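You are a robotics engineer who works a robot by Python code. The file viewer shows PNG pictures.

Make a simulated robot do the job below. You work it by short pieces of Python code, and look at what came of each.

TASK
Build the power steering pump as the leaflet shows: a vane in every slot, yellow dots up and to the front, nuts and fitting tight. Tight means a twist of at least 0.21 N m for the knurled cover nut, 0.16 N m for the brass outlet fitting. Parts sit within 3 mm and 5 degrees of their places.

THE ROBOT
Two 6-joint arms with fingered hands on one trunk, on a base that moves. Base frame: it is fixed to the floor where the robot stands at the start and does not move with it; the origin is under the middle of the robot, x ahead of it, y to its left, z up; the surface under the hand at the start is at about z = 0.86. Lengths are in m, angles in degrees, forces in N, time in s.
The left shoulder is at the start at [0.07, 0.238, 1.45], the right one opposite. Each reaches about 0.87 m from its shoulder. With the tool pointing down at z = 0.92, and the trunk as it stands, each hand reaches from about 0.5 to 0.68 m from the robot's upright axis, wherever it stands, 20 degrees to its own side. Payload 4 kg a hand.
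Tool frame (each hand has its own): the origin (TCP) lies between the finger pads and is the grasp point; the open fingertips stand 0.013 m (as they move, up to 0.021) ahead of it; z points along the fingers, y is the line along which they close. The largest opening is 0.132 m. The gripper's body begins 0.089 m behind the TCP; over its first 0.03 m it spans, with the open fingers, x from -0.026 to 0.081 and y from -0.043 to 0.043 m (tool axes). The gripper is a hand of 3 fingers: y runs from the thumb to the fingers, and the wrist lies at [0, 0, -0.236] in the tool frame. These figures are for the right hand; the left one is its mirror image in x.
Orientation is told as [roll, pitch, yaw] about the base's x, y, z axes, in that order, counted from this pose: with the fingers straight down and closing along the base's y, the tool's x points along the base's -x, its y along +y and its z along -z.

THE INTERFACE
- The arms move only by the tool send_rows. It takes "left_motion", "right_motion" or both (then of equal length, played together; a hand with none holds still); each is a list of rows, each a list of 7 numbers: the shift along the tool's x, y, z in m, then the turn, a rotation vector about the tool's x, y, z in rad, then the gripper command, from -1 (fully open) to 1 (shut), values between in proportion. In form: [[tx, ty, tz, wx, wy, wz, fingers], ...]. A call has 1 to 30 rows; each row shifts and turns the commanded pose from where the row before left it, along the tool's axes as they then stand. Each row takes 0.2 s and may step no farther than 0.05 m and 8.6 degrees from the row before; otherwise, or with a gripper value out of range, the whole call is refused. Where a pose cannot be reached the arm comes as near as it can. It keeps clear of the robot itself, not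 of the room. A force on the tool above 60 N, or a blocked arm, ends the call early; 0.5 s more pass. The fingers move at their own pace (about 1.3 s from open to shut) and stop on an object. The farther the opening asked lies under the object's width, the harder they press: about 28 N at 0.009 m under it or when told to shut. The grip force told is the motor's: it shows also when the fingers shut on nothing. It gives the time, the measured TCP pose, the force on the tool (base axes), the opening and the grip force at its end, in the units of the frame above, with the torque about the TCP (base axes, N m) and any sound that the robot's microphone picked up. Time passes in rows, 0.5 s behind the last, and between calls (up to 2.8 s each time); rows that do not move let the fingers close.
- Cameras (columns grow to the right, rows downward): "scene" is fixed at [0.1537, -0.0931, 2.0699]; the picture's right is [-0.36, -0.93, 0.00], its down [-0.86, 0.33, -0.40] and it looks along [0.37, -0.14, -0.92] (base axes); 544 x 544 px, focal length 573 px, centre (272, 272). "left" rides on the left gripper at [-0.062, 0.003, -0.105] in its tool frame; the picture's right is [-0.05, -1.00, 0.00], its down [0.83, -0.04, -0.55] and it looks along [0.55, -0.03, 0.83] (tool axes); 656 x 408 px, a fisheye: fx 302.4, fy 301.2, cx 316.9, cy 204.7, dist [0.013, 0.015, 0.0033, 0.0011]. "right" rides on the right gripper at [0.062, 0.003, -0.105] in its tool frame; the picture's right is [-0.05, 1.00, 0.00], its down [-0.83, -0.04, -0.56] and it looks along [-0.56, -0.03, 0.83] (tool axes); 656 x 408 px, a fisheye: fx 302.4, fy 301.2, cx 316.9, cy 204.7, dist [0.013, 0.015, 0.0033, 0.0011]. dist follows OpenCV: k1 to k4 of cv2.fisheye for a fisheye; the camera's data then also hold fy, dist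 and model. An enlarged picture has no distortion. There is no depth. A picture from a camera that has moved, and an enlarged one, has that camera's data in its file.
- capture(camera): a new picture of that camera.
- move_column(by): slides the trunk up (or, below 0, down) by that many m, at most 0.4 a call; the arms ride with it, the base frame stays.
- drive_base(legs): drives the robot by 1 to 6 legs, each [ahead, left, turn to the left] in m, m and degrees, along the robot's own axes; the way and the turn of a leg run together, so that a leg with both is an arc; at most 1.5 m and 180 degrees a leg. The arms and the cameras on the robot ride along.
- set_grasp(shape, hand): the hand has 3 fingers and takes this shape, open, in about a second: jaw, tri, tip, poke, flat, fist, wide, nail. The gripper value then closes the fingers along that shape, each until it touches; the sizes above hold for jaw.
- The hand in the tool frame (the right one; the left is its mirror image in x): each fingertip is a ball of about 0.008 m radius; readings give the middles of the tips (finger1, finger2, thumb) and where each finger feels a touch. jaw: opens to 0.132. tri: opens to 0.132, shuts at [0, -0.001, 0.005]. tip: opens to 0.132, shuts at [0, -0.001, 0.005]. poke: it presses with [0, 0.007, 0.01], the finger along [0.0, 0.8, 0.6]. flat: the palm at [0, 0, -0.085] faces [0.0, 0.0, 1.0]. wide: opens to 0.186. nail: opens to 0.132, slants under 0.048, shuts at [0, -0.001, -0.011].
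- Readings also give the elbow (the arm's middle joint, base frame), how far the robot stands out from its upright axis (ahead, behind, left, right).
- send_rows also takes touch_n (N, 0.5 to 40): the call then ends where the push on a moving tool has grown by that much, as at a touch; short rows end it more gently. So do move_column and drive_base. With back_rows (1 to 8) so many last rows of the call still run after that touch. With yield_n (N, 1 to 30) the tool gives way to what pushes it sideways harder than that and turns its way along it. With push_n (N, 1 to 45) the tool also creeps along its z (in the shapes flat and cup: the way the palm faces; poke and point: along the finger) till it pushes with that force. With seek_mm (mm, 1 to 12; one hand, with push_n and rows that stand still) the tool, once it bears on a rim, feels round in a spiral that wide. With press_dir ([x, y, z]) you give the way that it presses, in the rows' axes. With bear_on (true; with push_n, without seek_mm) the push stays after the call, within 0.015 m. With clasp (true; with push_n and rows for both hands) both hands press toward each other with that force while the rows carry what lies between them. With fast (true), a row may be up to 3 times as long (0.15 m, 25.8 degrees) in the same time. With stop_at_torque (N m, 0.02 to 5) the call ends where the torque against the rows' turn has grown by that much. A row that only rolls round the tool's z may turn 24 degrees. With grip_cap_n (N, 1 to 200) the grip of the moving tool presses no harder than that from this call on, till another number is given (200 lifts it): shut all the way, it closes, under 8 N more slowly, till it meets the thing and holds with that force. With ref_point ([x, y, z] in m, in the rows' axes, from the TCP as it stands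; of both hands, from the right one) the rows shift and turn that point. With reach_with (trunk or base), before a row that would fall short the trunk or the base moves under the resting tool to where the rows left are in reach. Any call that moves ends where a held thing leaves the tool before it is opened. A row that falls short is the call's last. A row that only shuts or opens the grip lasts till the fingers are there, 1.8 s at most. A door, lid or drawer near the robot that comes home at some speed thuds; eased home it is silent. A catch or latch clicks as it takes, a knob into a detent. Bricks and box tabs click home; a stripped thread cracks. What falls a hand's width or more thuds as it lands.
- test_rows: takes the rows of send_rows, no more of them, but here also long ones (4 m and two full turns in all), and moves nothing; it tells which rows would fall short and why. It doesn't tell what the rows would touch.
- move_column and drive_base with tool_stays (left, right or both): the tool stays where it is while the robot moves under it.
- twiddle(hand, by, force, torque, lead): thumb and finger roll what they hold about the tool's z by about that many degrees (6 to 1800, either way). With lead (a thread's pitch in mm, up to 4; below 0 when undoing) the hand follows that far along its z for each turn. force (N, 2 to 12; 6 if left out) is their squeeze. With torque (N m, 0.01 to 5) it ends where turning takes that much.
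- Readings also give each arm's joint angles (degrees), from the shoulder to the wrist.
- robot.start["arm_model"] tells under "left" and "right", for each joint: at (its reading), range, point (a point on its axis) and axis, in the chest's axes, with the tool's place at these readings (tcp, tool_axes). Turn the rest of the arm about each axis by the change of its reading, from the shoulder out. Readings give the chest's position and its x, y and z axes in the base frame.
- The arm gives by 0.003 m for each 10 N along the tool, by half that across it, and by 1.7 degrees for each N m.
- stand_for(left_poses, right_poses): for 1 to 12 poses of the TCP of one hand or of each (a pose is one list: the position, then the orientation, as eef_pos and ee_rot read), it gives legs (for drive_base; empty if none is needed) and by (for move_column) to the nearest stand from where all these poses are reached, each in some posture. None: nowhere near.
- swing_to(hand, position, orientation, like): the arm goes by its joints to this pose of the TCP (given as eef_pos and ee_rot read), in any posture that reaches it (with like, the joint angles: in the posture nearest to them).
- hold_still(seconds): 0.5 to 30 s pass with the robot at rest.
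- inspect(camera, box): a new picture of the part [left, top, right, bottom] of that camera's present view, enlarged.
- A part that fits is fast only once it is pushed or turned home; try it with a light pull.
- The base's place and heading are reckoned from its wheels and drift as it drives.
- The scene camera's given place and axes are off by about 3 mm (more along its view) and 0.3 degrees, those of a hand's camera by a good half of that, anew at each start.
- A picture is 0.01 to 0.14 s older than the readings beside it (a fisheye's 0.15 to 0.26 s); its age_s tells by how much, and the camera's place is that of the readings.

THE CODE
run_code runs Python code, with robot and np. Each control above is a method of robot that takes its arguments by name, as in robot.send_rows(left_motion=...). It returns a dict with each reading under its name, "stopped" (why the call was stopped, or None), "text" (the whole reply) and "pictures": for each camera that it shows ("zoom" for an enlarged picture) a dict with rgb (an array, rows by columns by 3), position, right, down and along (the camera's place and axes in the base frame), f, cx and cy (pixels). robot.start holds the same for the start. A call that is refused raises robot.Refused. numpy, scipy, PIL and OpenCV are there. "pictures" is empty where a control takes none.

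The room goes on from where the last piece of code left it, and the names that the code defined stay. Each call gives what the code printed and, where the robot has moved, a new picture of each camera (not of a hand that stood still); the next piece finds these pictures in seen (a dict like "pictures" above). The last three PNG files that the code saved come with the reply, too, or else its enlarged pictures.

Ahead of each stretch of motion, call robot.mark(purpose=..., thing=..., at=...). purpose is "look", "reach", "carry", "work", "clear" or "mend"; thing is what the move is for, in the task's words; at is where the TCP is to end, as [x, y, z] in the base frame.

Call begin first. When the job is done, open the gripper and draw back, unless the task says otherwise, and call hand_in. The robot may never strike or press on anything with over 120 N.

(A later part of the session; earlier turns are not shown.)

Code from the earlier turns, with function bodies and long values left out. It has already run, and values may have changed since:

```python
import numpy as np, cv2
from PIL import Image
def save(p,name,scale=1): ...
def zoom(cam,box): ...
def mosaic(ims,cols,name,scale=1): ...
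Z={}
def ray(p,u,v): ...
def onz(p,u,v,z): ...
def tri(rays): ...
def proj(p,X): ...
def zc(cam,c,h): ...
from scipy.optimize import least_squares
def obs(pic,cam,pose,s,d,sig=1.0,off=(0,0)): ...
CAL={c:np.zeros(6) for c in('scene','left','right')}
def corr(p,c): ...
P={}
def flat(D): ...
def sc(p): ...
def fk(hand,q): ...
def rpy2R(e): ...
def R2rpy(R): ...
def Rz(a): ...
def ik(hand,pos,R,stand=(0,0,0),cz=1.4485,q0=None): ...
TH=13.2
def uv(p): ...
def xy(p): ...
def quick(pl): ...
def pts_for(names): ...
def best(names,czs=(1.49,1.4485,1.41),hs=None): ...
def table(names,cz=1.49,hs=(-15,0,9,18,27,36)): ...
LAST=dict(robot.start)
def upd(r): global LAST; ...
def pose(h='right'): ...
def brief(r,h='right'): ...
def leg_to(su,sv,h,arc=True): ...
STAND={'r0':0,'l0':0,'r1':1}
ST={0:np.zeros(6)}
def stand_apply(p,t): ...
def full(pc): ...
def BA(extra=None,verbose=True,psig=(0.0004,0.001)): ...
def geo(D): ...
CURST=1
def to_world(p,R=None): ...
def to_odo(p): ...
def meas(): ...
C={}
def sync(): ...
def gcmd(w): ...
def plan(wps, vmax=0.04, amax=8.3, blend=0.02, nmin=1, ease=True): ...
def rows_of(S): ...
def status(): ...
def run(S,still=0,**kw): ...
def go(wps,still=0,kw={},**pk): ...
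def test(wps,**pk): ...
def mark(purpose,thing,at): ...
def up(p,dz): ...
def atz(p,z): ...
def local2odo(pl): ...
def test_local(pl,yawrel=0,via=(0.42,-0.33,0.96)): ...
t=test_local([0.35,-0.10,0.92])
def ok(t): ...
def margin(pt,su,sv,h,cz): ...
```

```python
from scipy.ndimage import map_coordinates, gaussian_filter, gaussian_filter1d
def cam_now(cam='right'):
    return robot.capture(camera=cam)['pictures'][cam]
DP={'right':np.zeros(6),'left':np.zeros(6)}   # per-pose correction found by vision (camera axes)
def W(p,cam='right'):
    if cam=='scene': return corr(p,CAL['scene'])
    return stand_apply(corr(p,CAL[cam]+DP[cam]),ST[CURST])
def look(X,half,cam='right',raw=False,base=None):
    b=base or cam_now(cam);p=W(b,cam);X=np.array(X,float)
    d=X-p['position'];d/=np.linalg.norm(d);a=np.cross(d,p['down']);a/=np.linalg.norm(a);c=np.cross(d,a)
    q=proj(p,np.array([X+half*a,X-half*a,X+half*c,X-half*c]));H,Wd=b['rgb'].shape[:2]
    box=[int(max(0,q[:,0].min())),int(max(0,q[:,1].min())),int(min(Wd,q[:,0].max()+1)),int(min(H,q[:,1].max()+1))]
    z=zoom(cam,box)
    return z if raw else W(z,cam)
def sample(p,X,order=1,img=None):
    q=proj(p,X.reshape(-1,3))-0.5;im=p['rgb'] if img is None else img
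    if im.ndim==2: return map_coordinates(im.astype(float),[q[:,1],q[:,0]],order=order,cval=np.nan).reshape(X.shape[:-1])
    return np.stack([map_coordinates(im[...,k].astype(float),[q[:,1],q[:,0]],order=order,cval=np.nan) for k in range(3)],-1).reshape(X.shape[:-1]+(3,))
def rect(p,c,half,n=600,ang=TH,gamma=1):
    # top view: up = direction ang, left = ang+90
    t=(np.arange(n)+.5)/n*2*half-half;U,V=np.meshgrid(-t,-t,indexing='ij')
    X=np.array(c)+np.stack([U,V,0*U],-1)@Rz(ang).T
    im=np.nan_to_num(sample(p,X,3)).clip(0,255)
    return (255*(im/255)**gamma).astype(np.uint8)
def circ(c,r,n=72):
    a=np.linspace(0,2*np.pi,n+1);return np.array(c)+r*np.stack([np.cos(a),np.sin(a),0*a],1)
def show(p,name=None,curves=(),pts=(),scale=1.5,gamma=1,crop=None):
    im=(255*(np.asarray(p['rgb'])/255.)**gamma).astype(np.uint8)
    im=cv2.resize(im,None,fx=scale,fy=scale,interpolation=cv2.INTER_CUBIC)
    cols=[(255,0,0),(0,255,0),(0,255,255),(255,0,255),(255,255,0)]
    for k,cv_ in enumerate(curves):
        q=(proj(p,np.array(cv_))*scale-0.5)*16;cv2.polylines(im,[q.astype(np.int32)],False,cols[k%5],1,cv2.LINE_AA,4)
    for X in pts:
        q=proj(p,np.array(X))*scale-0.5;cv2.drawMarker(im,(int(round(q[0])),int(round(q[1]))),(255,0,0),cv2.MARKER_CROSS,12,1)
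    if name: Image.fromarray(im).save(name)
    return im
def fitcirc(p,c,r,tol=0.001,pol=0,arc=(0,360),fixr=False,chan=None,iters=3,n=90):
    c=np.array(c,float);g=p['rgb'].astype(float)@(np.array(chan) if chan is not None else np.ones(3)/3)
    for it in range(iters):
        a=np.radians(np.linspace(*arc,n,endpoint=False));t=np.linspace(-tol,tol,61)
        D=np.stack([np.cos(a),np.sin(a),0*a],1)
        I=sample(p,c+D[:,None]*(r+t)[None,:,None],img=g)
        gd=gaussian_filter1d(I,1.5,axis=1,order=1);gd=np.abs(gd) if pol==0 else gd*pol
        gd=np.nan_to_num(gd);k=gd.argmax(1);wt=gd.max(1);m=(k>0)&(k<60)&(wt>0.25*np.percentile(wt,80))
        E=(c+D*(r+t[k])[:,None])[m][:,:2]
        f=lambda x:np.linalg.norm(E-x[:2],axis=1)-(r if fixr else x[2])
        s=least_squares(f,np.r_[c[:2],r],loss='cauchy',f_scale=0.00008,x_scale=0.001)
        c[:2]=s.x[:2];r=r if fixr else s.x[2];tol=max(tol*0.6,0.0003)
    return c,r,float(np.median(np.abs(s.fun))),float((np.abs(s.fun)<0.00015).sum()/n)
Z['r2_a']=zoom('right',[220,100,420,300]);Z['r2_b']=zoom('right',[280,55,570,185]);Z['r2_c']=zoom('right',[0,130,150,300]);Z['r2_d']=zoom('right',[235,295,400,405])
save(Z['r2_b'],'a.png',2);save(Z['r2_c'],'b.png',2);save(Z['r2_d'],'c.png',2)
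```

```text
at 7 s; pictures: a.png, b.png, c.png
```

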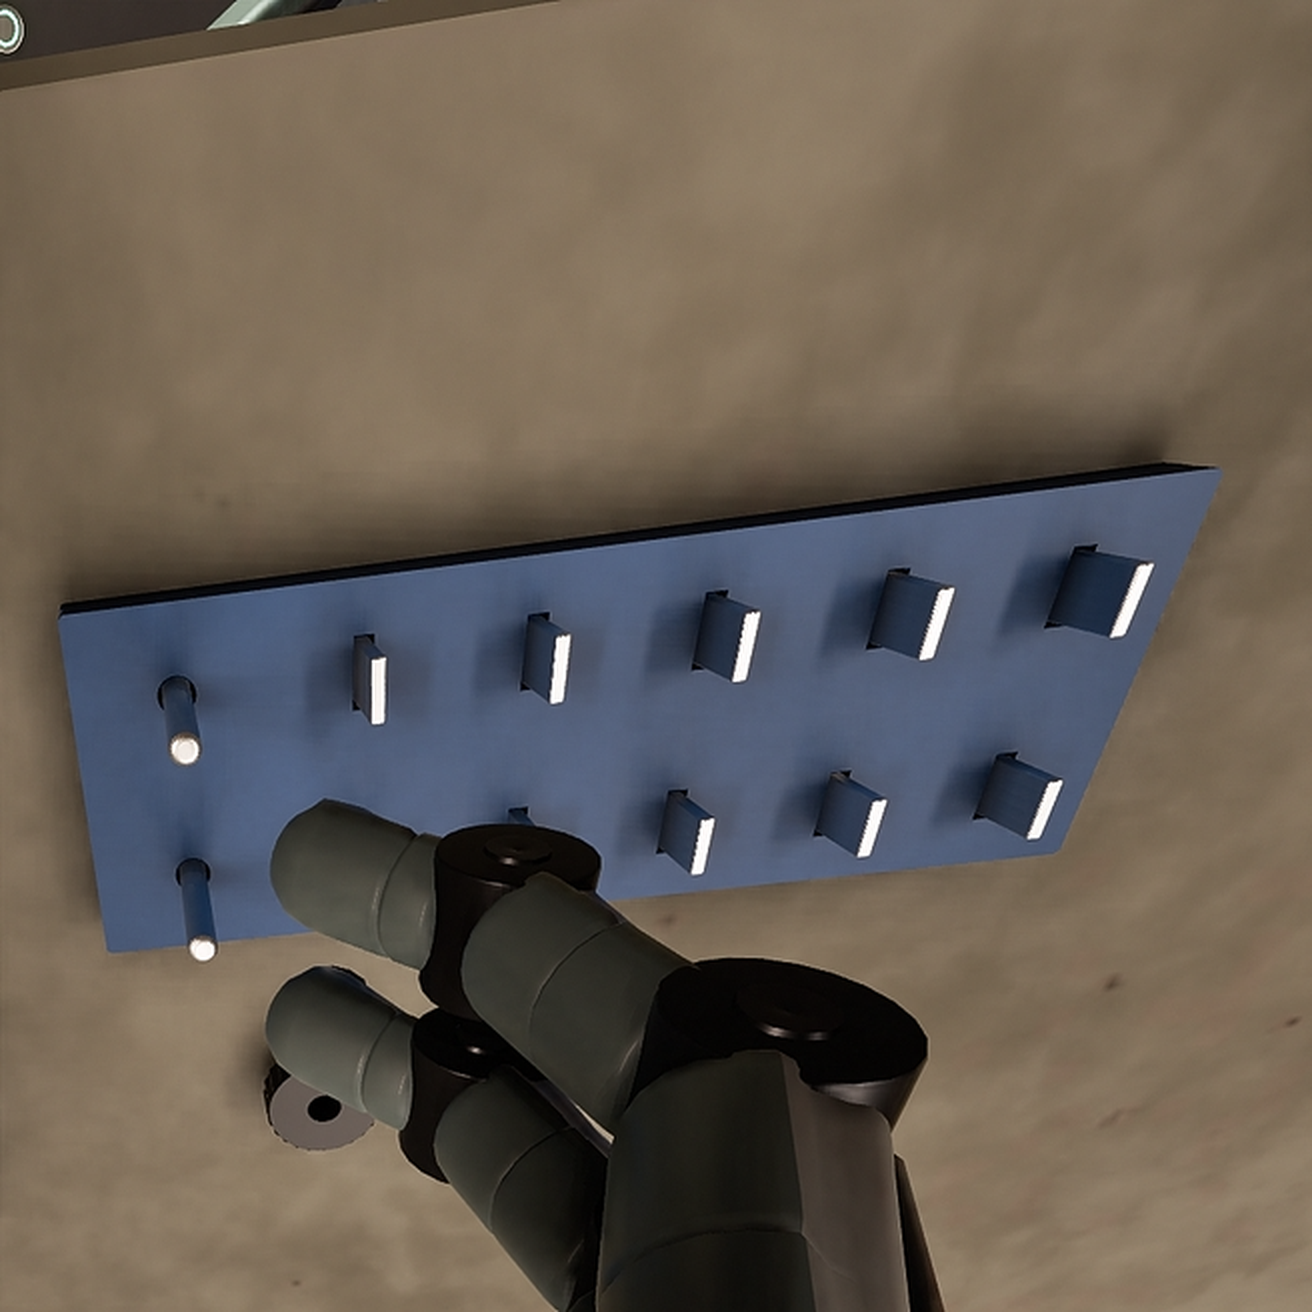

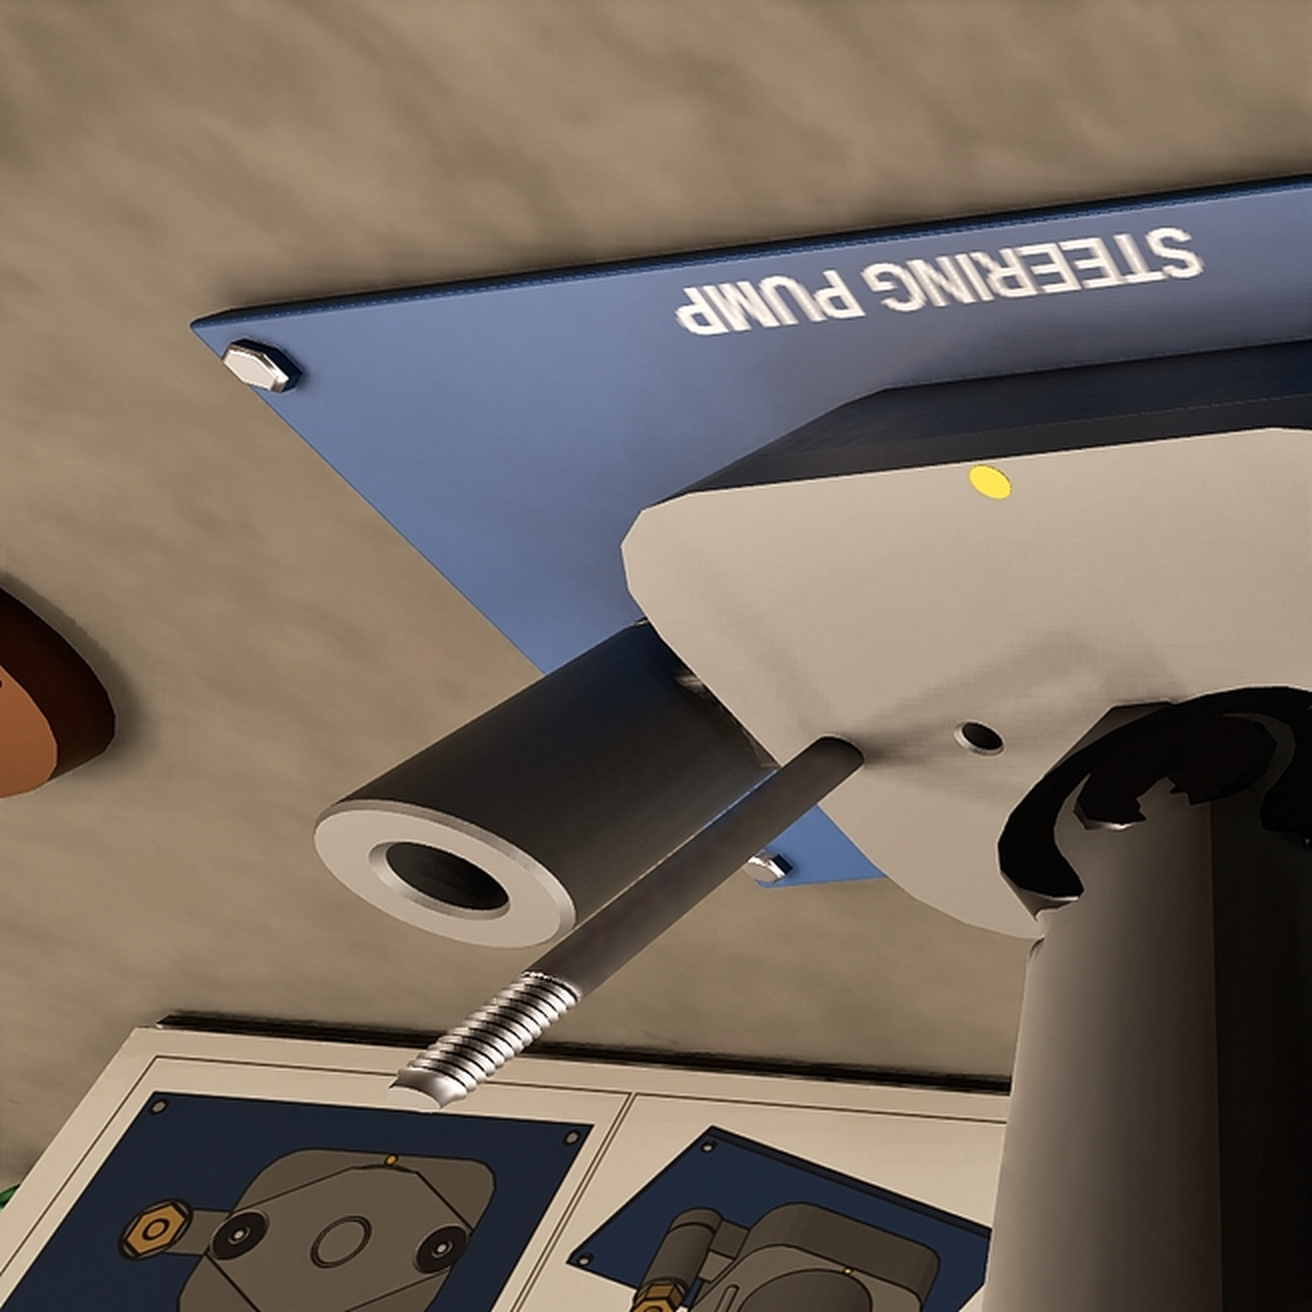

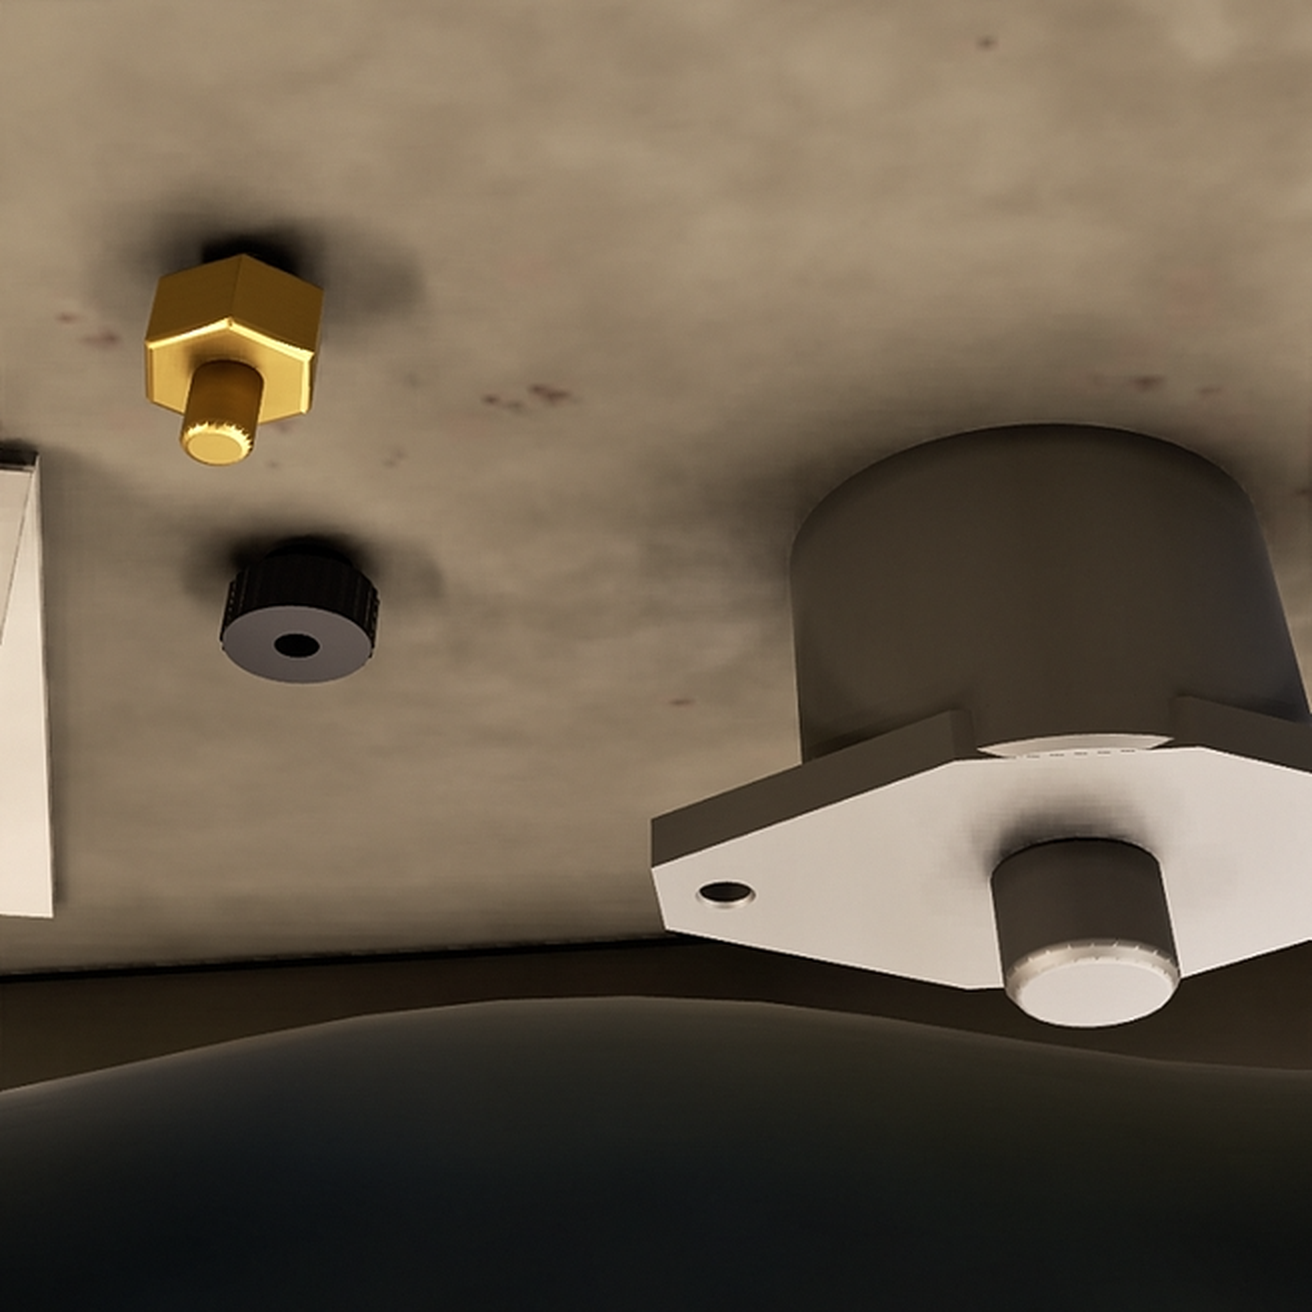

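```python
STAND['r2']=1
obs('r2_a','right','r2',2,dict(pinB=(735,153),pinA=(767,523),nut1=(993,818),bFL=(271,973)))
obs('r2_b','right','r2',2,dict(W1=(378,689),W2=(560,668),W3=(745,646),W4=(936,622),W5=(1131,599),V3=(702,845),V4=(872,827),V5=(1045,809)))
obs('r2_c','right','r2',2,dict(bNR=(249,367),hdot=(991,482),holeR=(978,738),valve=(439,876),studR=(416,1097)))
obs('r2_d','right','r2',2,dict(fit=(216,447),nut2=(297,645),ch2=(725,894),cboss=(1094,992)))
s,SD=BA(geo);sync()
for k in ['pinA','pinB','holeL','holeR','fit','nut2']: print(k,P[k])
mark('reach','pin',up(P['pinB'],-0.003))
r=upd(robot.drive_base(legs=[[0.0,0.045,0]],tool_stays='right'));brief(r);print(r['robot x, y, heading']);status()
ST[2]=ST[1].copy();CURST=2;sync()
def go(wps,still=0,kw={},**pk):
    S=plan(wps,**pk)
    t=robot.test_rows(right_motion=rows_of(S if len(S)<=30 else S[np.linspace(0,len(S)-1,30).round().astype(int)]))
    if not ok(t): raise RuntimeError(t['text'])
    return run(S,still,**kw)
r=go([(up(P['pinB'],0.026),0,0.010)]);print(r['right_fingertips'])
save(zoom('right',[240,110,400,270]),'a.png',2)
```

```text
scene [ 2.01  1.76  1.28 -3.24  5.33 -0.61] sd [2.23 2.25 3.76 1.86 1.87 1.71]
left [-0.47  2.73  2.54 -0.89 -0.21  2.85] sd [1.23 1.77 1.71 1.87 1.53 1.84]
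right [ 0.5  -2.39 -3.09 -1.71  1.3   0.72] sd [0.97 1.53 1.72 1.36 1.44 1.61]
l0 [-0.03  0.15  0.09 -0.14 -0.03  0.4 ]
r0 [ 0.01  0.35 -0.11 -0.8   0.02  0.1 ]
r1 [-1.   -0.04 -0.41 -0.13 -0.2  -0.19]
r2 [ 1.13 -0.49  0.43  0.64  0.39  0.2 ]
stand 1 [ 1.86  6.98 -0.15  0.02  0.03  9.96]
base 0.40 []; cover 0.51 []; l_base 0.64 []; l_cover 0.44 []; l_rack 0.54 []; nf 0.54 []; plate 0.49 []; r1_h 0.70 []; r1_r 0.69 []; r2_a 0.77 []; r2_b 0.52 []; r2_c 0.55 []; r2_d 0.65 []; r_base 0.80 []; r_parts 0.46 []; r_rack 0.70 []; rack 0.82 []; rotor 0.37 []; s1_h 0.67 []; 
pinA [ 0.3864 -0.0318  0.9081]
pinB [ 0.3476 -0.0408  0.9081]
holeL [ 0.4497 -0.17    0.9076]
holeR [ 0.4651 -0.2372  0.9076]
fit [ 0.601  -0.0921  0.8912]
nut2 [ 0.6932 -0.0801  0.8748]
t 8.7 stop: None | pos [0.3581, -0.0544, 0.9754] rot [0.0, 0.0, 8.7] F [0.3, 0.7, 0.4] T [0.0, -0.01, 0.0] w 0.0416 gf 0.0 q [-6.5, 0.6, 0.0, 110.3, 0.8, -103.5, -57.5]
[-0.0877, -0.124, 41.2]
   world [ 0.3585 -0.0483  0.9753] rot [0.   0.   9.27] meas-cmd mm [-1.11  0.59  1.7 ] dyaw -0.10
t 9.8 stop: None | pos [0.3491, -0.0482, 0.9334] rot [0.1, 0.4, -0.6] F [-0.1, 0.9, -0.8] T [0.0, 0.0, 0.01] w 0.0145 gf 2.9 q [-7.5, -2.1, 0.0, 103.7, -1.9, -96.3, -48.9]
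    right joints allow a turn about the tool's z of: [220.0, -120.0]
   world [ 0.3495 -0.0422  0.9333] rot [ 0.1   0.4  -0.03] meas-cmd mm [ 1.85 -1.45 -0.89] dyaw -0.03
[[0.0122, 0.0122, 0.0038], [-0.0126, 0.012, 0.0036], [-0.0003, -0.0096, 0.003]]
at 10 s; pictures: scene, right, left, a.png
```

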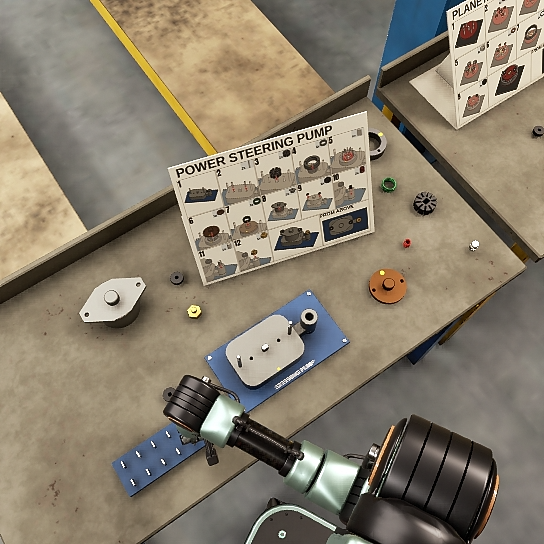

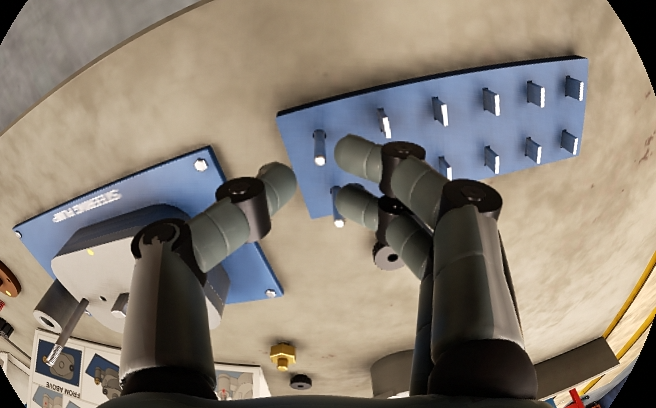

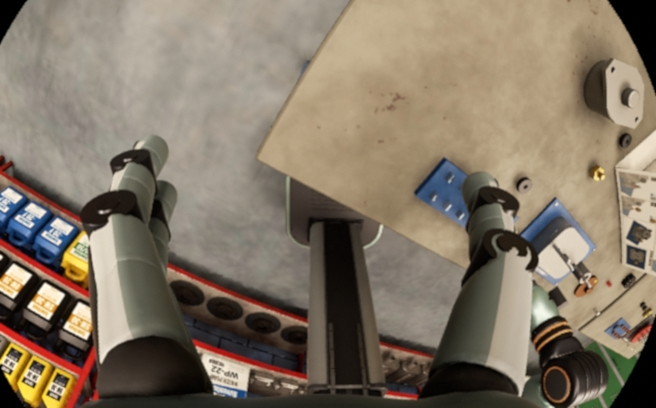

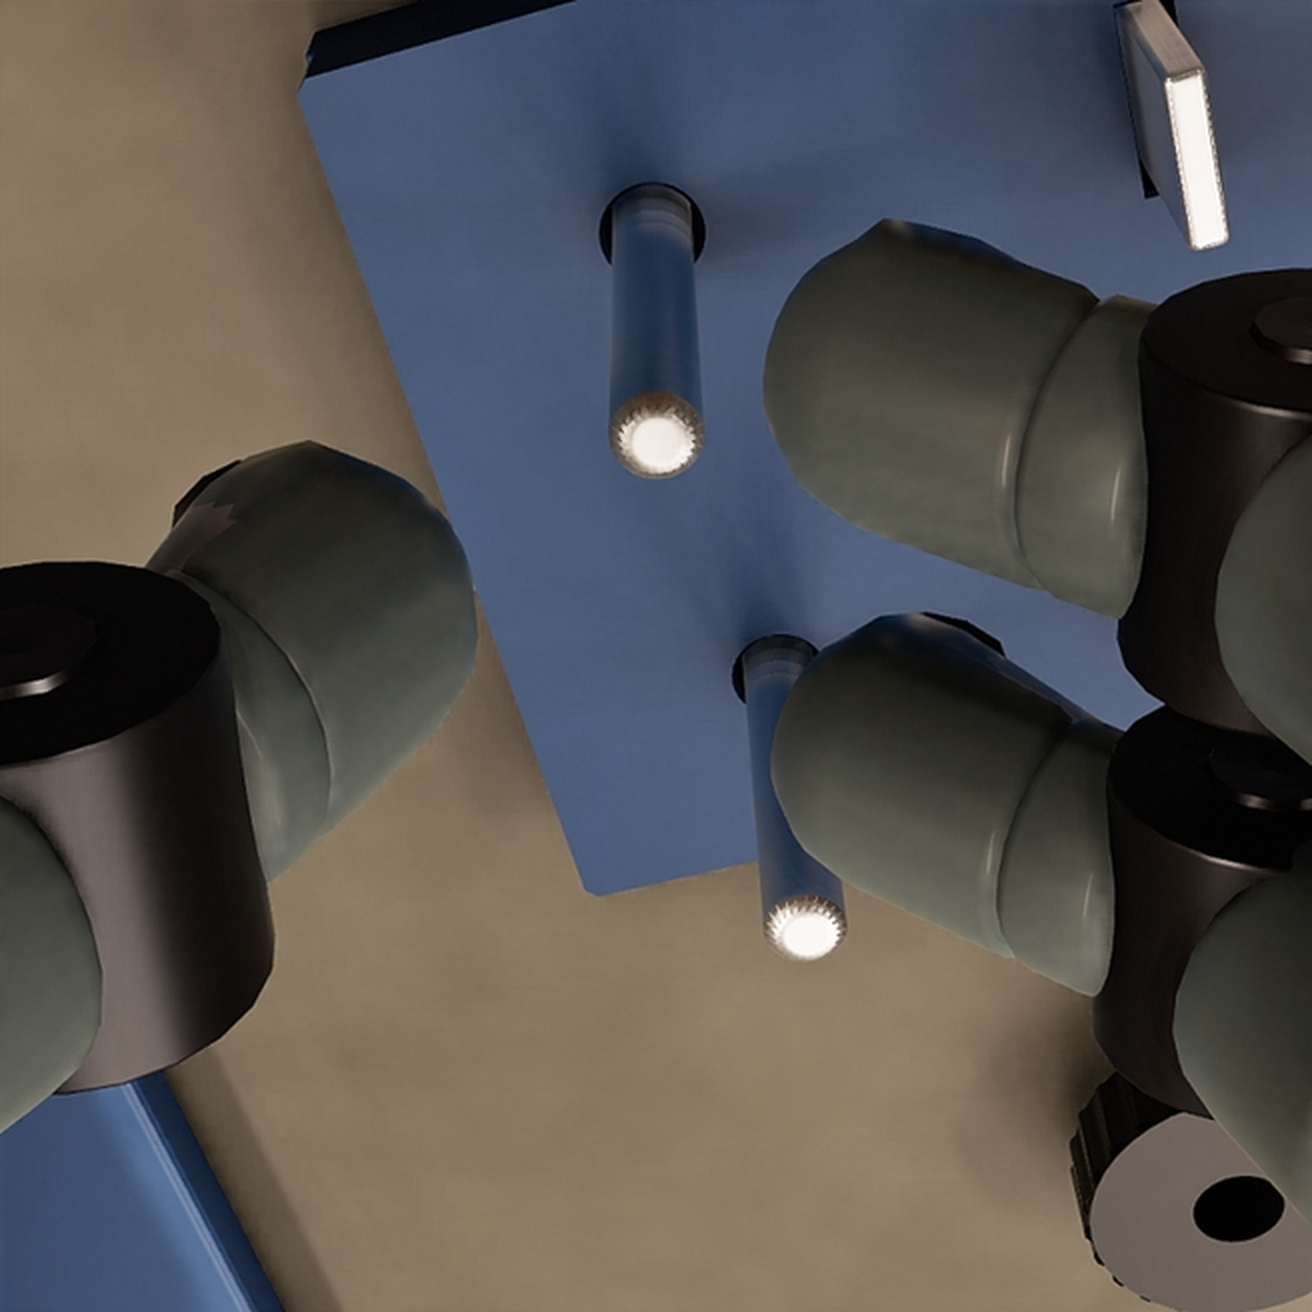

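```python
print(r['text'])
Z['r3_a']=zoom('right',[260,120,380,240]);save(Z['r3_a'],'a.png',2)
c=robot.capture(camera='right');print(c['text'])
print([m for m in dir(robot) if not m.startswith('_')])
```

```text
time_s: 9.8
left_eef_pos: [0.3163, 0.3779, 1.1562]
left_ee_rot: [0.0, 0.1, 41.1]
left_ft_force: [-0.4, 0.2, 0.0]
left_torque: [-0.01, 0.0, 0.03]
left_grip_width: 0.1319
left_gripper_force: 0.1
left_shape: jaw
left_fingertips: [[-0.0115, 0.0744, 0.0052], [0.0122, 0.0746, 0.0055], [0.0, -0.0754, 0.0046]]
left_joint angles: [49.6, -14.0, 0.0, 60.5, -9.6, -110.7, 97.4]
left_elbow: [0.0557, 0.2131, 1.3098]
right_eef_pos: [0.3491, -0.0482, 0.9334]
right_ee_rot: [0.1, 0.4, -0.6]
right_ft_force: [-0.1, 0.9, -0.8]
right_torque: [0.0, 0.0, 0.01]
right_grip_width: 0.0145
right_gripper_force: 2.9
right_shape: tip
right_fingertips: [[0.0122, 0.0122, 0.0038], [-0.0126, 0.012, 0.0036], [-0.0003, -0.0096, 0.003]]
right_joint angles: [-7.5, -2.1, 0.0, 103.7, -1.9, -96.3, -48.9]
right_elbow: [0.1095, -0.2587, 1.1669]
right joints allow a turn about the tool's z of: [220.0, -120.0]
trunk travel left (down, up): [-0.935, 0.005]
robot x, y, heading: [-0.0875, -0.1243, 41.2]
stands out: [0.719, 0.262, 0.303, 0.295]
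chest position: [-0.0795, -0.122, 1.4877]
chest axes: [[0.755, 0.6557, -0.0026], [-0.6557, 0.755, 0.0005], [0.0023, 0.0013, 1.0]]
taken
['Refused', 'start']
at 10 s; pictures: a.png
```

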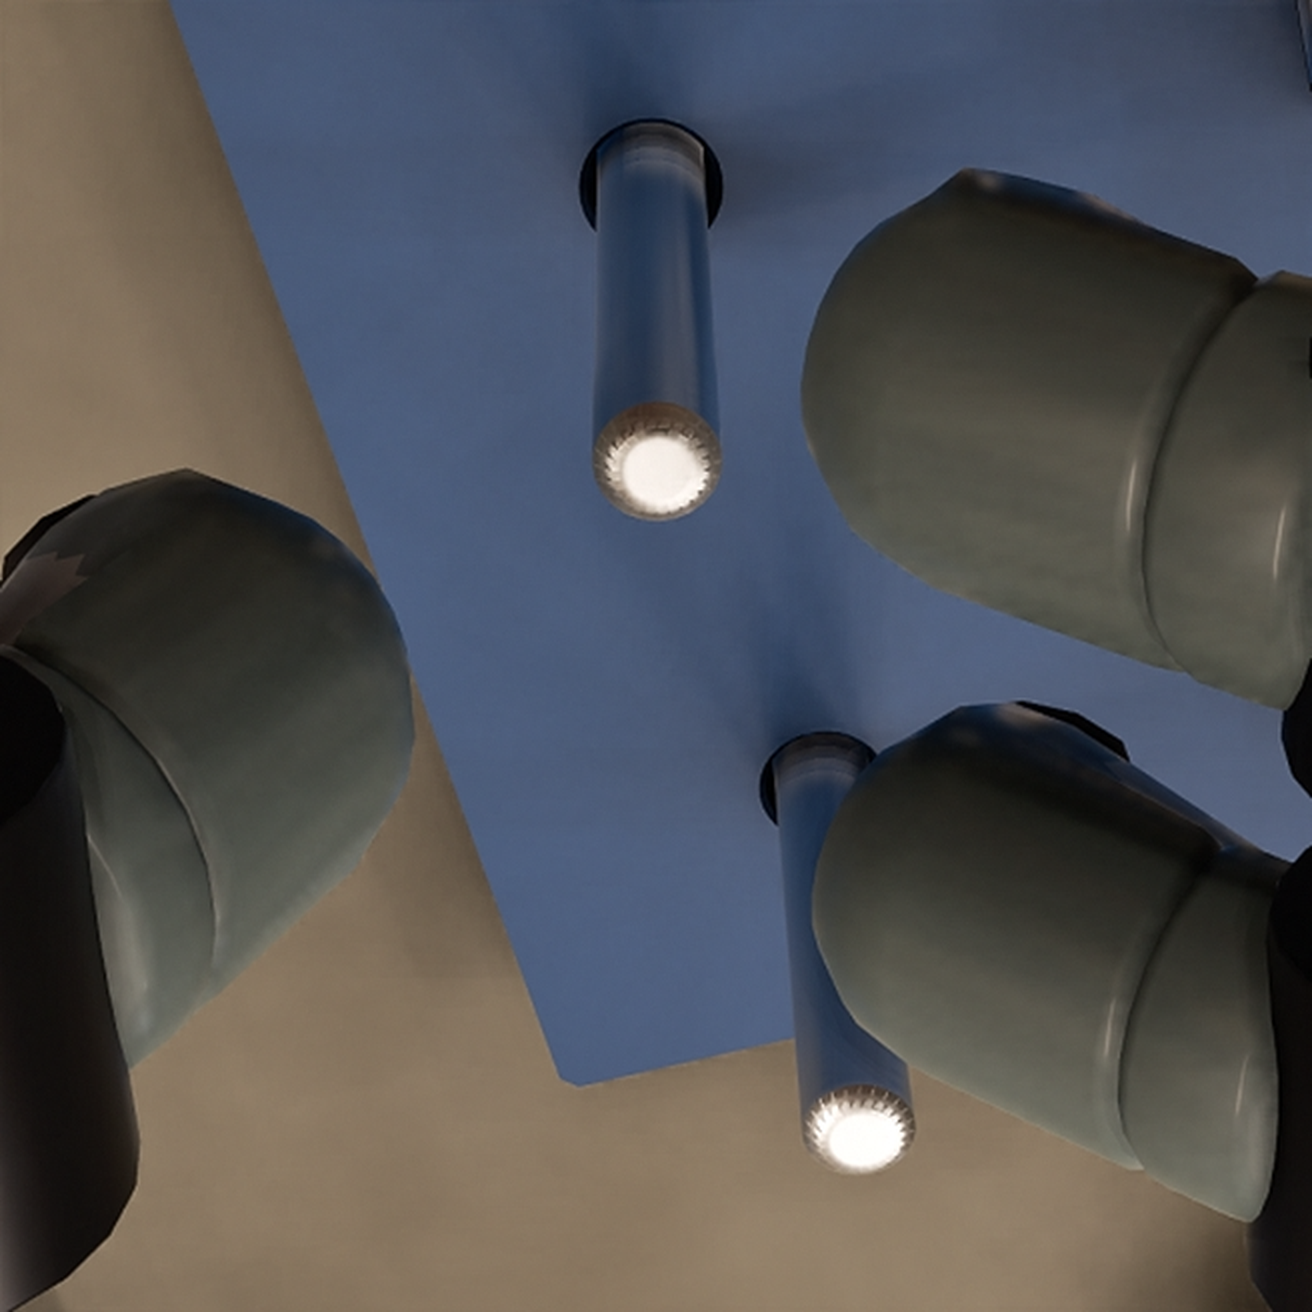

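```python
r=upd(robot.hold_still(seconds=0.5));brief(r);print(r['right_fingertips']);status()
Z['r3_a2']=zoom('right',[260,120,380,240]);save(Z['r3_a2'],'a.png',2)
for k in('r3_a','r3_a2'): print({a:v for a,v in Z[k].items() if a!='rgb'})
```

```text
t 10.3 stop: None | pos [0.3487, -0.0483, 0.9333] rot [0.1, 0.4, -0.5] F [-1.0, 0.6, 0.3] T [0.03, 0.0, 0.02] w 0.0097 gf 0.1 q [-7.5, -2.0, 0.0, 103.7, -1.8, -96.3, -49.0]
[[0.0123, 0.0133, 0.0058], [-0.0114, 0.0134, 0.0047], [-0.0006, -0.0133, 0.0046]]
   world [ 0.3491 -0.0423  0.9332] rot [0.1  0.4  0.07] meas-cmd mm [ 1.45 -1.55 -0.99] dyaw 0.07
{'position': array([ 0.2876, -0.0437,  1.0385]), 'right': array([0.0621, 0.9981, 0.0006]), 'down': array([ 0.8338, -0.0521,  0.5496]), 'along': array([ 0.5485, -0.0336, -0.8355]), 'f': 1590.8, 'cx': 310.4, 'cy': 465.7, 'age_s': 0.242}
{'position': array([ 0.2873, -0.0439,  1.0384]), 'right': array([0.0611, 0.9981, 0.0012]), 'down': array([ 0.8339, -0.0516,  0.5495]), 'along': array([ 0.5485, -0.0326, -0.8355]), 'f': 1590.8, 'cx': 310.4, 'cy': 465.7, 'age_s': 0.251}
at 10 s; pictures: scene, right, a.png
```

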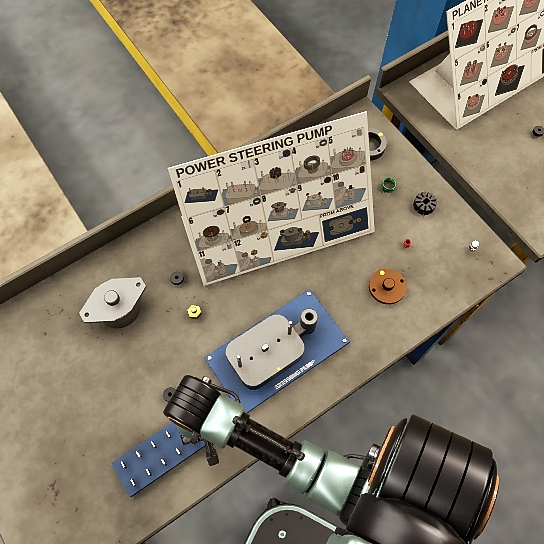

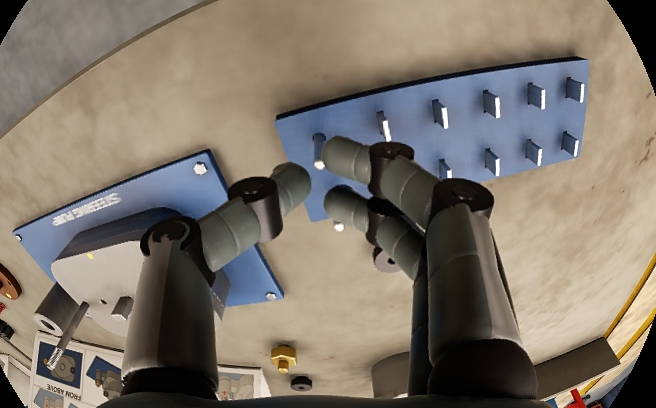

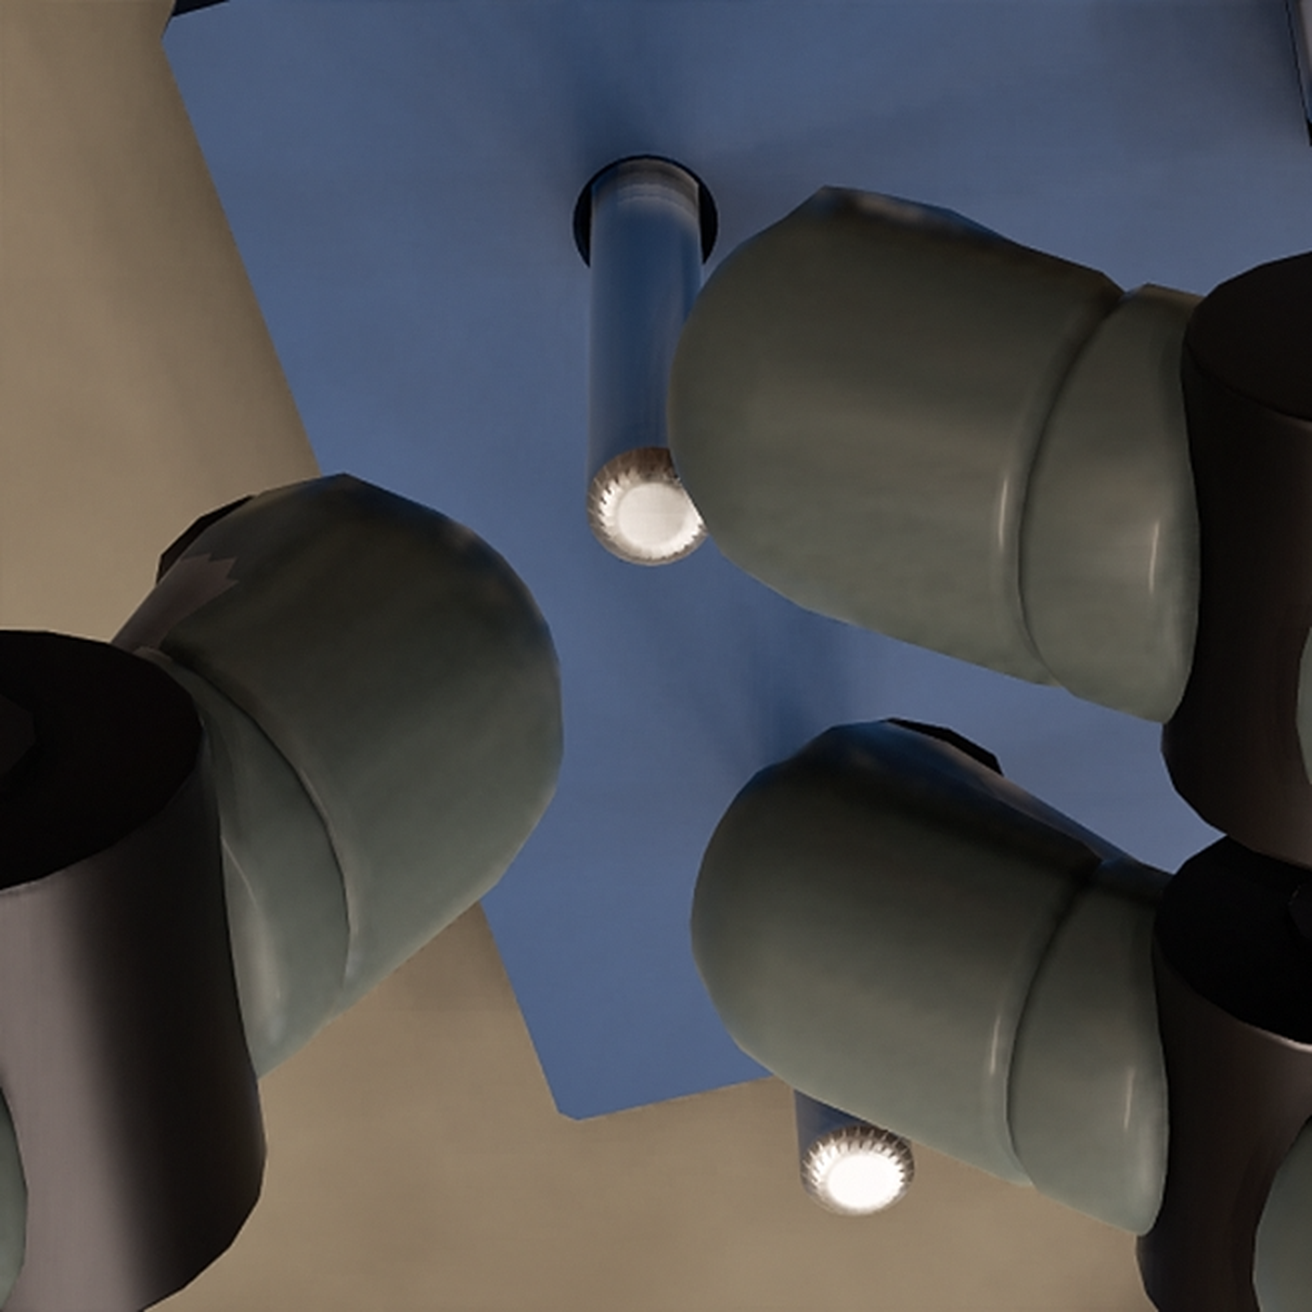

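```python
def blob(p,X,kind,half=0.011,ang=TH):
    n=440;im=rect(p,X,half,n,ang).astype(float);s=2*half/n;g=im.mean(2)
    if kind=='vane':
        hi=np.percentile(g,99);m=g>(hi+np.median(g))/2+0.1*(hi-np.median(g))
    elif kind=='dot': y=(im[...,0]+im[...,1])/2-im[...,2];m=y>(np.percentile(y,99.5)+np.median(y))/2
    elif kind=='dark':
        lo=np.percentile(g[g>0],1) if (g>0).any() else 0;ring=g[120:320,120:320];m=(g<lo+0.4*(np.percentile(ring,80)-lo))
    m=cv2.morphologyEx(m.astype(np.uint8),cv2.MORPH_OPEN,np.ones((5,5),np.uint8))
    N,lab,st,cen=cv2.connectedComponentsWithStats(m)
    best=None
    for k in range(1,N):
        if st[k,4]*s*s<8e-6: continue
        d=np.linalg.norm(cen[k]-n/2)*s
        if d<0.005 and(best is None or d<best[0]): best=(d,k)
    if best is None: return None
    cnt=max(cv2.findContours((lab==best[1]).astype(np.uint8),cv2.RETR_EXTERNAL,cv2.CHAIN_APPROX_NONE)[0],key=len)
    M=cv2.moments(cnt);cx,cy=M['m10']/M['m00'],M['m01']/M['m00']
    ev,evec=np.linalg.eigh(np.array([[M['mu20'],M['mu11']],[M['mu11'],M['mu02']]])/M['m00'])
    dims=np.sqrt(ev*(12 if kind=='vane' else 16))*s+s
    a=np.degrees(np.arctan2(evec[0,1],evec[1,1]));a=(a+90)%180-90
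    c=np.array(X)+Rz(ang)@np.array([half-(cy+.5)*s,half-(cx+.5)*s,0])
    return c,dims,ang+a
KIND={**{k:'vane' for k in['V1','V2','V3','V4','V5','W1','W2','W3','W4','W5']},'hdot':'dot','nut1':'dark','nut2':'dark'}
def good(kind,b):
    if b is None: return False
    d=b[1]
    if kind=='vane': return 0.0115<d[1]<0.0145 and d[0]<0.004
    return d[1]/d[0]<1.12
def survey(names,cam='right',verbose=True):
    b=cam_now(cam);out={};pw=W(b,cam)
    for n in names:
        q=proj(pw,P[n])
        if not(15<q[0]<b['rgb'].shape[1]-15 and 15<q[1]<b['rgb'].shape[0]-15): continue
        z=look(P[n],0.014,cam,raw=True,base=b);p=W(z,cam);bl=blob(p,P[n],KIND[n])
        g=good(KIND[n],bl)
        if verbose and bl: print('  ',n,'off',((bl[0]-P[n])*1000).round(2)[:2],'dims',(bl[1]*1000).round(2),'ang %.1f'%bl[2],'' if g else 'REJ')
        if g: out[n]=(z,proj(p,bl[0]))
    return out
NP=[10]
def record(sv,cam='right',loose=1):
    NP[0]+=1;ps='p%d'%NP[0];STAND[ps]=CURST
    for n,(z,q) in sv.items():
        k=ps+'_'+n;Z[k]={a:v for a,v in z.items() if a!='rgb'};obs(k,cam,ps,1,{n:q},sig=max(0.6,z['f']/1200))
    return ps
r=None
sv=survey(list(KIND))
```

```text
V1 off [ 1.   -4.55] dims [ 4.23 18.93] ang 31.7 REJ
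   V2 off [-2.88  0.63] dims [2.45 5.07] ang 13.8 REJ
   V3 off [0.56 1.57] dims [ 2.31 12.03] ang 13.4 
   V4 off [0.52 1.5 ] dims [ 2.33 12.05] ang 13.3 
   V5 off [0.59 1.64] dims [ 2.48 12.13] ang 13.4 
   W1 off [0.44 1.63] dims [ 2.21 11.92] ang 14.3 
   W2 off [0.35 1.55] dims [ 2.26 11.82] ang 14.1 
   W3 off [0.41 1.6 ] dims [ 2.32 11.92] ang 13.6 
   W4 off [0.6  1.64] dims [ 2.39 12.08] ang 13.4 
   W5 off [0.63 1.89] dims [ 2.41 11.94] ang 13.2 
   hdot off [-0.66  2.09] dims [5.95 6.  ] ang -72.5 
   nut1 off [ 1.36 -0.2 ] dims [4.5  8.57] ang 38.9 REJ
   nut2 off [-2.04  1.07] dims [8.43 8.59] ang 82.2
at 10 s; pictures: 196_zoom.png, 197_zoom.png, 198_zoom.png
```

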